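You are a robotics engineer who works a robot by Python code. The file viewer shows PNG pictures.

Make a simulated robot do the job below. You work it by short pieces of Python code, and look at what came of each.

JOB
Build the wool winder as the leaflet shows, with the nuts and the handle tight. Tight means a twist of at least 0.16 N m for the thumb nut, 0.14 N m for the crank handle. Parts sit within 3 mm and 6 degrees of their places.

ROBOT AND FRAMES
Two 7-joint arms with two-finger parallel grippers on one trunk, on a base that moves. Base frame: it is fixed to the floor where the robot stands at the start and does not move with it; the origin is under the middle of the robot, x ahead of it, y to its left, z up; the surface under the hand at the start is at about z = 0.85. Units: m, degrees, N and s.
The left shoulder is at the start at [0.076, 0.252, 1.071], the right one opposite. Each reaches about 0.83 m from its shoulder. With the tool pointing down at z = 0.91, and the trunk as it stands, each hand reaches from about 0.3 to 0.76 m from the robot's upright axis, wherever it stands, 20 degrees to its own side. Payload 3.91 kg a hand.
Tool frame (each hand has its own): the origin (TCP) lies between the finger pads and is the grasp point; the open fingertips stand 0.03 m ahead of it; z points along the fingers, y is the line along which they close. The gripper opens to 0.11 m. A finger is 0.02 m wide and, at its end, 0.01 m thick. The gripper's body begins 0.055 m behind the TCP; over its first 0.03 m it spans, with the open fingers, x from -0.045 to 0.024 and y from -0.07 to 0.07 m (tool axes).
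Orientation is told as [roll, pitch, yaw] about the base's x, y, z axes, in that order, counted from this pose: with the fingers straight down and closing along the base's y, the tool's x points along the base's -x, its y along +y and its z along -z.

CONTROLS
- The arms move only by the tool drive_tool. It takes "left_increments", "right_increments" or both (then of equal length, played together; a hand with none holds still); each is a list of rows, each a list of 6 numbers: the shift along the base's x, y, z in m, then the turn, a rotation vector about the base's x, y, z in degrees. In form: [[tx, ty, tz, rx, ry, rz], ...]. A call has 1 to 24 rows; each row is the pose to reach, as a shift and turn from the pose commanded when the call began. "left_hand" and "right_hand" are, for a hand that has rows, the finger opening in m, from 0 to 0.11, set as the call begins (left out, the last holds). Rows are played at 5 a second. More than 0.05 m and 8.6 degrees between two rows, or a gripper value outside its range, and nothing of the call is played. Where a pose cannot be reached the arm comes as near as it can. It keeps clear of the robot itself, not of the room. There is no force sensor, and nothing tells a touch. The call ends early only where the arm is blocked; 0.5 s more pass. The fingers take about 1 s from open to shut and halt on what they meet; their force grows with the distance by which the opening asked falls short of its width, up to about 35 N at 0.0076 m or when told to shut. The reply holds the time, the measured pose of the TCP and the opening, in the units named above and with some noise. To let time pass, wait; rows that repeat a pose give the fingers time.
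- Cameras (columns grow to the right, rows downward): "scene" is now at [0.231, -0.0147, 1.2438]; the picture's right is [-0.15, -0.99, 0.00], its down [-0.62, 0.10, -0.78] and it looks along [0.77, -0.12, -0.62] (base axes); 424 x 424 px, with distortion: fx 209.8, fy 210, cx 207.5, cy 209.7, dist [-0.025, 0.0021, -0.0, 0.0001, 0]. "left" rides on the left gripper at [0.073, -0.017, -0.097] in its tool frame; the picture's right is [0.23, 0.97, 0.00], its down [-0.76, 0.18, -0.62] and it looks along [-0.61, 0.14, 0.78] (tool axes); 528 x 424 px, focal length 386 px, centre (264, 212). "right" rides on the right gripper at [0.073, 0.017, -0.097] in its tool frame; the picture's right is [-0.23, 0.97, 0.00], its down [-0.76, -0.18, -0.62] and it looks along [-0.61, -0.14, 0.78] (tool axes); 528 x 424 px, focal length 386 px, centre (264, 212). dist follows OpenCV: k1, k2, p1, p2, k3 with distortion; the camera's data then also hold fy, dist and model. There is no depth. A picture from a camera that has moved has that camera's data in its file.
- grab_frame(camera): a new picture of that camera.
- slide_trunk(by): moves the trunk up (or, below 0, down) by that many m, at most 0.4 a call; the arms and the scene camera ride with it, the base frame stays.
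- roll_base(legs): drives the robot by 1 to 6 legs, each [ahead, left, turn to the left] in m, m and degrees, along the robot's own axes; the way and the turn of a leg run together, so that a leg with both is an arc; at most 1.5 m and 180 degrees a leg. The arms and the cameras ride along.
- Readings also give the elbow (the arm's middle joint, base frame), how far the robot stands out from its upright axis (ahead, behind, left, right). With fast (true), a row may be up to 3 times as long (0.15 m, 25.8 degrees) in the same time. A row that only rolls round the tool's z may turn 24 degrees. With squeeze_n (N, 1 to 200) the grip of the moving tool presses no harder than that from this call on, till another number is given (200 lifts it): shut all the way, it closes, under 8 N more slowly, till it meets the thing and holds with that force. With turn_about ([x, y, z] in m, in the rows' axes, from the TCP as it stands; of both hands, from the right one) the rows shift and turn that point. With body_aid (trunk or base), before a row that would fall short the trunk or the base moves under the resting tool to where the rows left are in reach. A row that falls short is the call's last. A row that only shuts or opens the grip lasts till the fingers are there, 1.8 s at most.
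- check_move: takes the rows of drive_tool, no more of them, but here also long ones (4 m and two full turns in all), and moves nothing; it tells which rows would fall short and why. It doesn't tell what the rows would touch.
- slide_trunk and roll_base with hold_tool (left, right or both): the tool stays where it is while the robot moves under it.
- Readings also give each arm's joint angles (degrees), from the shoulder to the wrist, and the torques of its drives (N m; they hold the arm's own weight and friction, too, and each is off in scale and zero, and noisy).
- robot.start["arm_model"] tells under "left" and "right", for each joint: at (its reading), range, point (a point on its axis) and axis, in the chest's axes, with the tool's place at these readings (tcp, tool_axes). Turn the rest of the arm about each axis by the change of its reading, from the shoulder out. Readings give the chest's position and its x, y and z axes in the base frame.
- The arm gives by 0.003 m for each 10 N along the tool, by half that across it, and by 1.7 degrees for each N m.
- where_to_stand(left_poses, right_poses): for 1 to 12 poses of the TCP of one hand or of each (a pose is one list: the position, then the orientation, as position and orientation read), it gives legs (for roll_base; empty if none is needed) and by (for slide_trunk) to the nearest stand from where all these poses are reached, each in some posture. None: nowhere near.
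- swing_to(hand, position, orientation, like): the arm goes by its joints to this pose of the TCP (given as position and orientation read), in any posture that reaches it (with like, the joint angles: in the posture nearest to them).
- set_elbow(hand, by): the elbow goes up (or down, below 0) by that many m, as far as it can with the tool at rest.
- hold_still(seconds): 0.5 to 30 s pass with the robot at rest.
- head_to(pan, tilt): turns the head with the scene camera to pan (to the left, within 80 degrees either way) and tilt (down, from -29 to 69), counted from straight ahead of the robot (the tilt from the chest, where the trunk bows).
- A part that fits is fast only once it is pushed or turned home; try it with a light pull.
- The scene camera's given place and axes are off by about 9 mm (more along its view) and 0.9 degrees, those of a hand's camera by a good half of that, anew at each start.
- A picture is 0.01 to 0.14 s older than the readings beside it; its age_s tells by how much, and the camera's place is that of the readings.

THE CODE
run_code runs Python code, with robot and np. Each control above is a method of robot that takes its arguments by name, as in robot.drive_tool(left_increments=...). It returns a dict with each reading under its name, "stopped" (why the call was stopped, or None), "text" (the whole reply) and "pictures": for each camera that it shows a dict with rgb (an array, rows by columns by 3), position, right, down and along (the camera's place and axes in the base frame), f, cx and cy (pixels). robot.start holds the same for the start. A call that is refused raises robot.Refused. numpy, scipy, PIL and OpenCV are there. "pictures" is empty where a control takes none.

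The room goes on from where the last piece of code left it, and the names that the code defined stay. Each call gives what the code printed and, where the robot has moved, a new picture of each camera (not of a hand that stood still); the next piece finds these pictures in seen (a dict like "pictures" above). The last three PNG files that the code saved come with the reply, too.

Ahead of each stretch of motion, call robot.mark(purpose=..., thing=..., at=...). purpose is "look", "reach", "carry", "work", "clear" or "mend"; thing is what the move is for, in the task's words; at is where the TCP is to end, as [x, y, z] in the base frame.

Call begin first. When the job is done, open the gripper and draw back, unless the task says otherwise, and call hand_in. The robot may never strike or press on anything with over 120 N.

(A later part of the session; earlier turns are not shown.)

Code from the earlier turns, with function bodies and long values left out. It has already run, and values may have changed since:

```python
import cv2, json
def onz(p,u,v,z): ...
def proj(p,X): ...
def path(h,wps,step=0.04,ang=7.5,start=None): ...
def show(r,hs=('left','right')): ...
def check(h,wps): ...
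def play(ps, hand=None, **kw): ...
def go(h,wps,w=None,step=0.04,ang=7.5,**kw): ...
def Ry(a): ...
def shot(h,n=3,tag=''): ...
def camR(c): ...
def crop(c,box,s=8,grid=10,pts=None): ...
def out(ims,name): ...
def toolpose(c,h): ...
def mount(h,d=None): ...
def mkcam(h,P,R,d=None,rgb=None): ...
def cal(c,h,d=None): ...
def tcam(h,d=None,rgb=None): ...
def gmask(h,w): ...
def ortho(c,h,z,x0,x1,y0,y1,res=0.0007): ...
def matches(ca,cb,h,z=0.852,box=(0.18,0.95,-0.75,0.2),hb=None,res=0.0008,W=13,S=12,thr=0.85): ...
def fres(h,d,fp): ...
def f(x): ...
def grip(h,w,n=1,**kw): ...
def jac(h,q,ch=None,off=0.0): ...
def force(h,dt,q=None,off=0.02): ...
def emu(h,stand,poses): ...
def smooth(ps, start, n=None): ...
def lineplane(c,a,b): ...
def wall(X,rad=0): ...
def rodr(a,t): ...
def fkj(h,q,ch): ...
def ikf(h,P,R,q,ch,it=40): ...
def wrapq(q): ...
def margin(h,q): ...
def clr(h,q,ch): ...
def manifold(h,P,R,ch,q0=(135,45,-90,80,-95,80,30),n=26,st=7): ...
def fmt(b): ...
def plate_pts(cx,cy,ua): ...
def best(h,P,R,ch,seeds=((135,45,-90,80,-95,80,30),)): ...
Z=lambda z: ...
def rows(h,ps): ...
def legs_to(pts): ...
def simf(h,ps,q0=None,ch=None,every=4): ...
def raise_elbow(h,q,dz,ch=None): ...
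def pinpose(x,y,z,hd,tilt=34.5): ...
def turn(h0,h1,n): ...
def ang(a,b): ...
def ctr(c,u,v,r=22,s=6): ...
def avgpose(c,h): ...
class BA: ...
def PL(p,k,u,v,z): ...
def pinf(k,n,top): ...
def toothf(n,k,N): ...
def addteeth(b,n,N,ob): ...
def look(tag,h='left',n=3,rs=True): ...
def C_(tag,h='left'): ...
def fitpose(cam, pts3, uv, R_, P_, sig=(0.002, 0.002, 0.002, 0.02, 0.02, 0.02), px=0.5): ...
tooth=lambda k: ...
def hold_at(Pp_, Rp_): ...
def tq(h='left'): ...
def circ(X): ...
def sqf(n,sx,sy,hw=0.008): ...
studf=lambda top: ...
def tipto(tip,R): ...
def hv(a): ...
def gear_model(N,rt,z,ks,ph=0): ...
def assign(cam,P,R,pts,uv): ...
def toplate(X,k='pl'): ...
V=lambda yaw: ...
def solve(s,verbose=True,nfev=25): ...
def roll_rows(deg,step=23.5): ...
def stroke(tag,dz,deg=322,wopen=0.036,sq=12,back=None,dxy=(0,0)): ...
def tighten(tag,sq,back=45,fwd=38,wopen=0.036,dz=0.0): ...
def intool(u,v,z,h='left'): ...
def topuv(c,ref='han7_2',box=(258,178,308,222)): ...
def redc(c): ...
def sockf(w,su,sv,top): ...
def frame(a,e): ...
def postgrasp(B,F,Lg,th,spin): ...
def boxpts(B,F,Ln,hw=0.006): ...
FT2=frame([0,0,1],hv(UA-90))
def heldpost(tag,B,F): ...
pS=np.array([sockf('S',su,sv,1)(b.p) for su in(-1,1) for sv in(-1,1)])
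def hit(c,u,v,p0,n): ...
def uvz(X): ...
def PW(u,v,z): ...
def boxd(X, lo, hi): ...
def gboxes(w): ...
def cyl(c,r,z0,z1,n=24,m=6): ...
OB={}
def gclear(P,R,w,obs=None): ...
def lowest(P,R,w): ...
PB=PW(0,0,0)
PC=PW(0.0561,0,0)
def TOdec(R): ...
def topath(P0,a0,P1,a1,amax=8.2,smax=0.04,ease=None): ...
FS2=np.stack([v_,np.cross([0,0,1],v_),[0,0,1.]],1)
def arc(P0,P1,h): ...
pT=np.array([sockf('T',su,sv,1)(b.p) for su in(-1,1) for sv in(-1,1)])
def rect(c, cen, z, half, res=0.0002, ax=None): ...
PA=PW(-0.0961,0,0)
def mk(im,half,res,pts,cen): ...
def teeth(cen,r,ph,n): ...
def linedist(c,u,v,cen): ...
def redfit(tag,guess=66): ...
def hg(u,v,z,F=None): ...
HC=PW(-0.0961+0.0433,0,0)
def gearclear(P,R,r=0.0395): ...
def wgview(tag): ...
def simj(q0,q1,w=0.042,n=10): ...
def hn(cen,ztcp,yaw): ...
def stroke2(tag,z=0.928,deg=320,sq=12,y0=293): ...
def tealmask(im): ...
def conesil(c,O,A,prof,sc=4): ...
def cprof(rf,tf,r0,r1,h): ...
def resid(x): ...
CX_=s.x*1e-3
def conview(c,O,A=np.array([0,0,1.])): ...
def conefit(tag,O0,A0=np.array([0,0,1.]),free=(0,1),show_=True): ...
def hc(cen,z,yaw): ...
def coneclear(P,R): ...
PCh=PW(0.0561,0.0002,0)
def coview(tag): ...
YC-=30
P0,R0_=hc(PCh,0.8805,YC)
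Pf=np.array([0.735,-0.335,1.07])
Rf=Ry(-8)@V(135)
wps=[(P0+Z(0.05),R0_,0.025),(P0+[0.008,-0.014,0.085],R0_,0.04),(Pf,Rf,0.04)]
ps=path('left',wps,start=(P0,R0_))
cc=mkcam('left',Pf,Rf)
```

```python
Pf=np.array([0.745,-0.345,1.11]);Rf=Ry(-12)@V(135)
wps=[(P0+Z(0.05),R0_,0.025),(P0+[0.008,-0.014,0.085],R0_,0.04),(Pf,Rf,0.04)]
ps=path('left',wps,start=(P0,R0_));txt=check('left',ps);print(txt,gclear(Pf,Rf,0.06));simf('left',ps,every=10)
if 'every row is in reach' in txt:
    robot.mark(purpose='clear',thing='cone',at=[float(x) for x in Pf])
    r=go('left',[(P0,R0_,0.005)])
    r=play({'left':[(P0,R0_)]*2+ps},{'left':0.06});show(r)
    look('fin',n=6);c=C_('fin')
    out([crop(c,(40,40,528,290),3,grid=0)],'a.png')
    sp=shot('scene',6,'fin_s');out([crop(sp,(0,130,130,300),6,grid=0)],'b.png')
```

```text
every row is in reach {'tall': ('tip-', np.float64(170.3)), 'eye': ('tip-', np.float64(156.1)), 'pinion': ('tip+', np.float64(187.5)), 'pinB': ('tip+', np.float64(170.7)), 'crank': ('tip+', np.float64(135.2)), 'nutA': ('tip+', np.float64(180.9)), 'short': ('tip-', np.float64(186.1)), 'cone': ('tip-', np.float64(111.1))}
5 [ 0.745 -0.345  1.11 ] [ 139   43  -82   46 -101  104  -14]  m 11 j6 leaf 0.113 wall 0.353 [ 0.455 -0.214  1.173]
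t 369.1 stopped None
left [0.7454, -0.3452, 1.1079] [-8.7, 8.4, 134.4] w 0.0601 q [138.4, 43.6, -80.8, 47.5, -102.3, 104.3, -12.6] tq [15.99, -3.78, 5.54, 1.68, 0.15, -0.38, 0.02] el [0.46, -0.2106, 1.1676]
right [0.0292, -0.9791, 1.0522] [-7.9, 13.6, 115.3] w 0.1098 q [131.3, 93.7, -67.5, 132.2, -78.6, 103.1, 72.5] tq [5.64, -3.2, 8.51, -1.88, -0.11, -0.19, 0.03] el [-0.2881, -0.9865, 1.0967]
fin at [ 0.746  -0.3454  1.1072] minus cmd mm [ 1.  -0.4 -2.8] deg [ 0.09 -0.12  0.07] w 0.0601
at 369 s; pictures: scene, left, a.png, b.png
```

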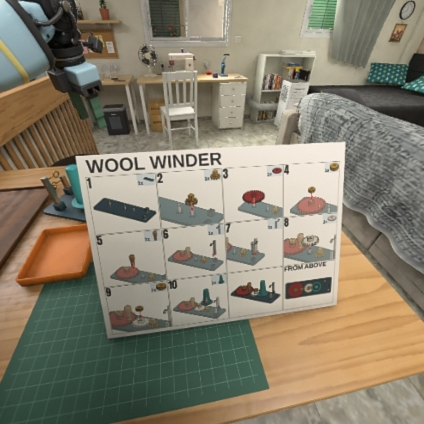

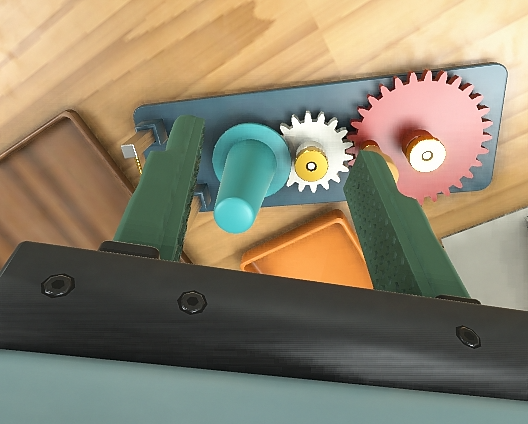

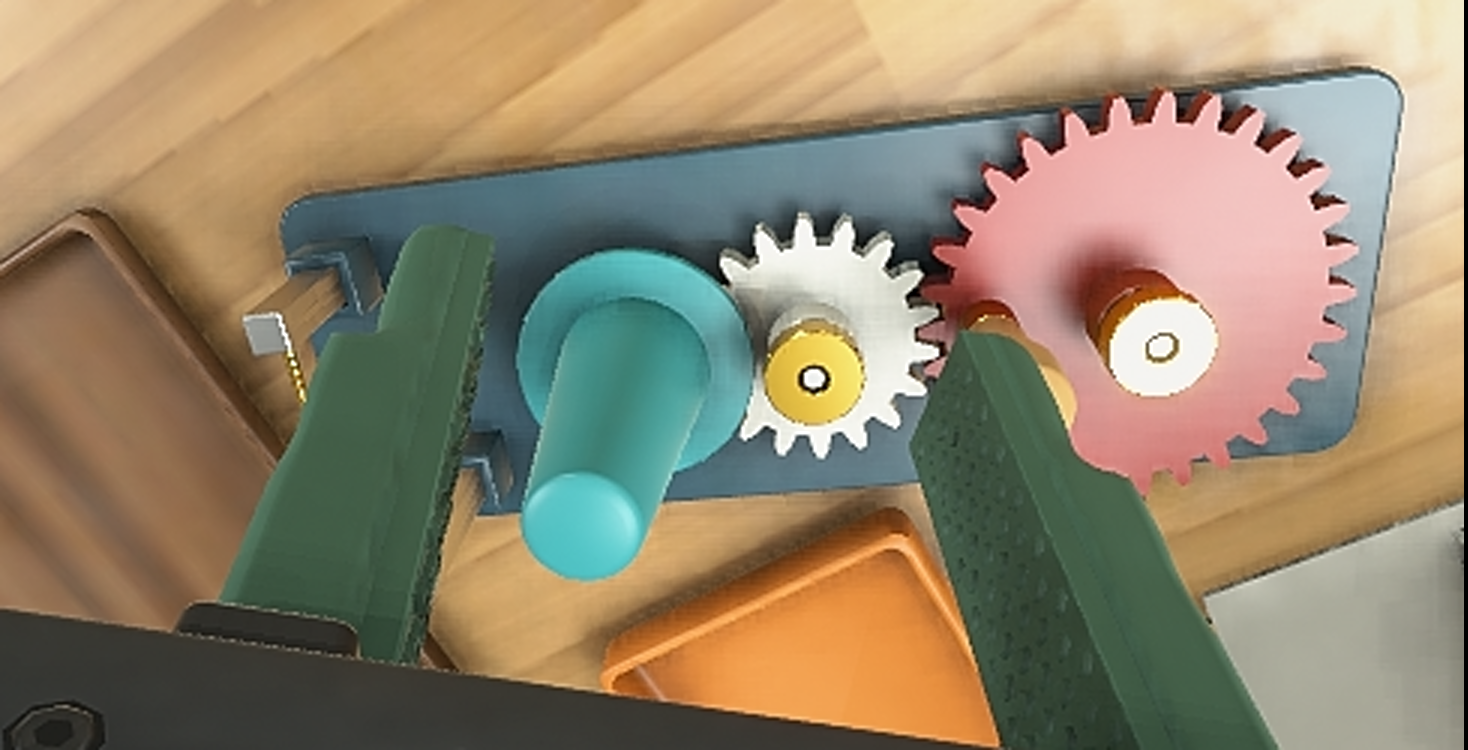

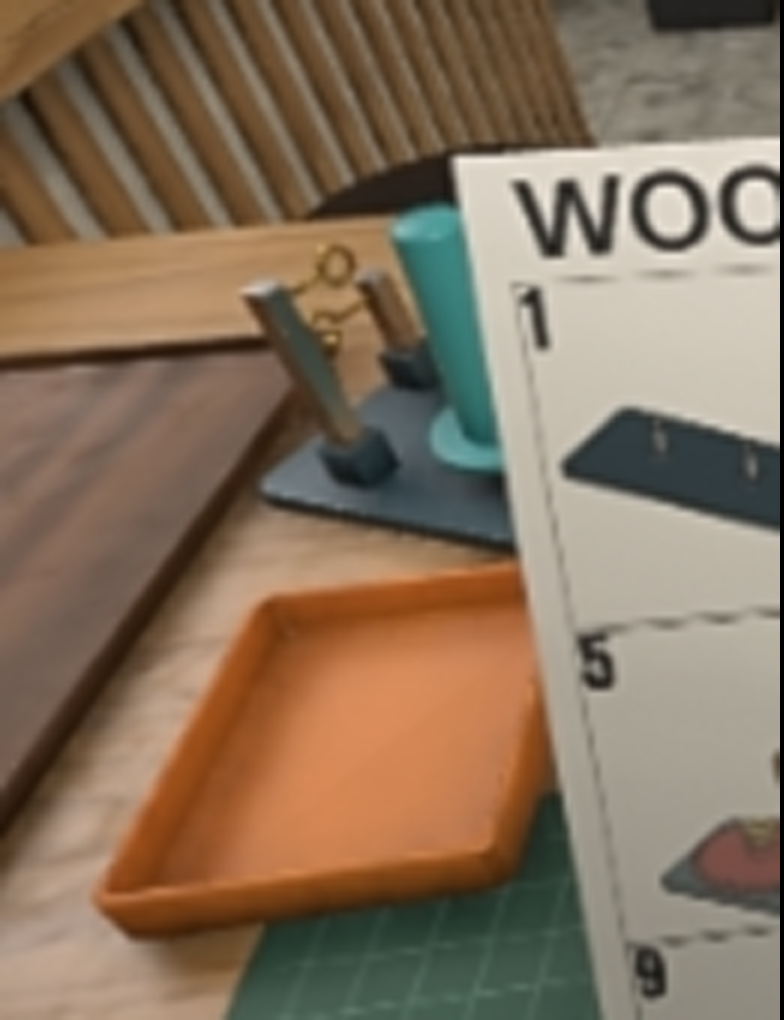

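```python
c=C_('fin');im=c['rgb'].copy()
m=conesil(c,PCh+Z(0.8812),np.array([0,0,1.]),cprof(CX_[2],0.003,*CX_[3:]));im[cv2.morphologyEx((m>.5).astype(np.uint8),cv2.MORPH_GRADIENT,np.ones((2,2)))>0]=(255,0,255)
pts=np.r_[boxpts(PW(0.1501,-0.0356,0.8637),FS2,0.064)[4:],pS,pT,[PB+Z(0.907),PA+Z(0.907)],teeth(PB+Z(0.877),0.0392,76.3,18),teeth(PA+Z(0.877),0.0631,66,30)]
out([crop(im,(100,60,500,250),4,grid=0,pts=proj(c,pts))],'a.png')
# tall post: last picture that shows it whole
c3=C_('co3');pts=np.r_[boxpts(PW(0.1204,0.0361,0.8637),FT2,0.104)[4:],pT,boxpts(PW(0.1501,-0.0356,0.8637),FS2,0.064)[4:]]
c7=C_('co7')
out([crop(c3,(20,0,200,240),4,grid=20,pts=proj(c3,pts)),crop(c7,(0,60,180,260),4,grid=20,pts=proj(c7,np.r_[pts,pS]))],'b.png')
print('tall top',uvz(onz(c3,122.5,216,0.9677)),'short top',uvz(onz(c,128,151,0.9277)),'cone top',uvz(onz(c,234.5,215,0.990)),'nutB',uvz(onz(c,311,166,0.907)))
```

```text
tall top [0.12   0.0347 0.9677] short top [ 0.1516 -0.0365  0.9277] cone top [ 0.0556 -0.0013  0.99  ] nutB [0.0009 0.0001 0.907 ]
at 369 s; pictures: a.png, b.png
```

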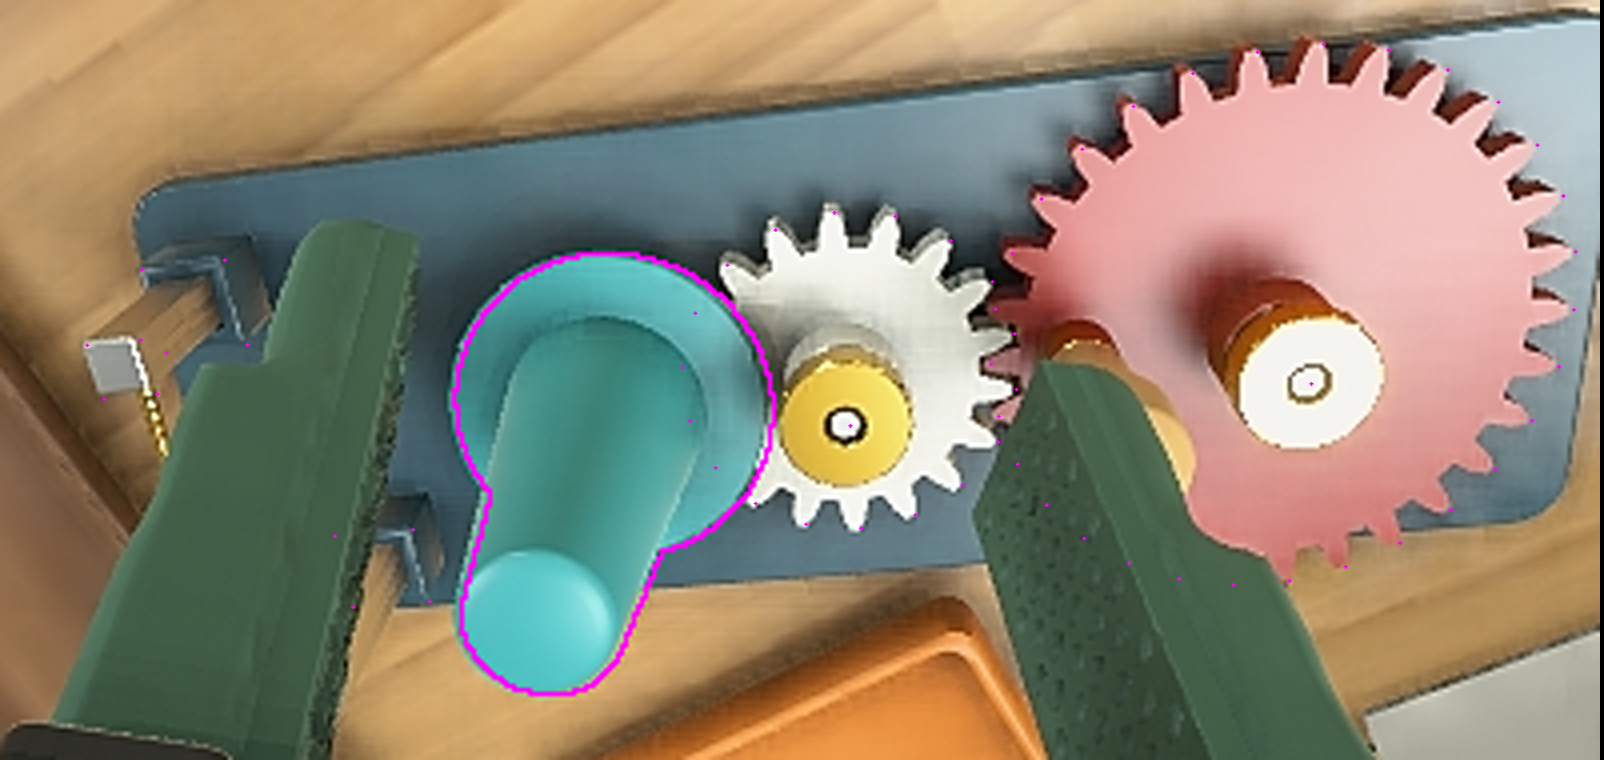

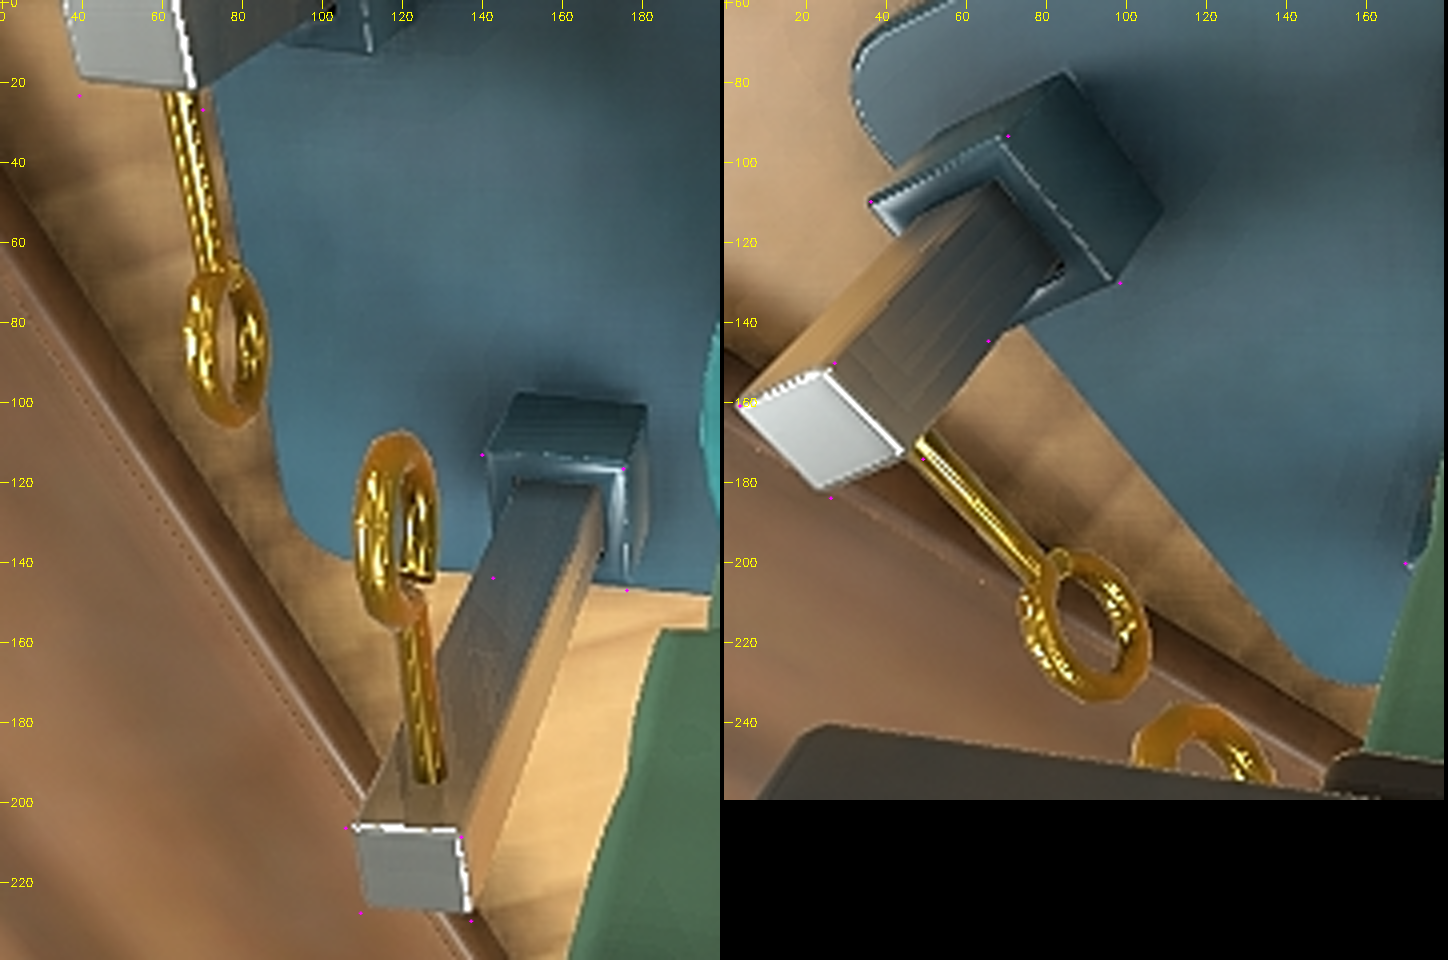

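Request:
hand_in()

```text
Handed in.
```

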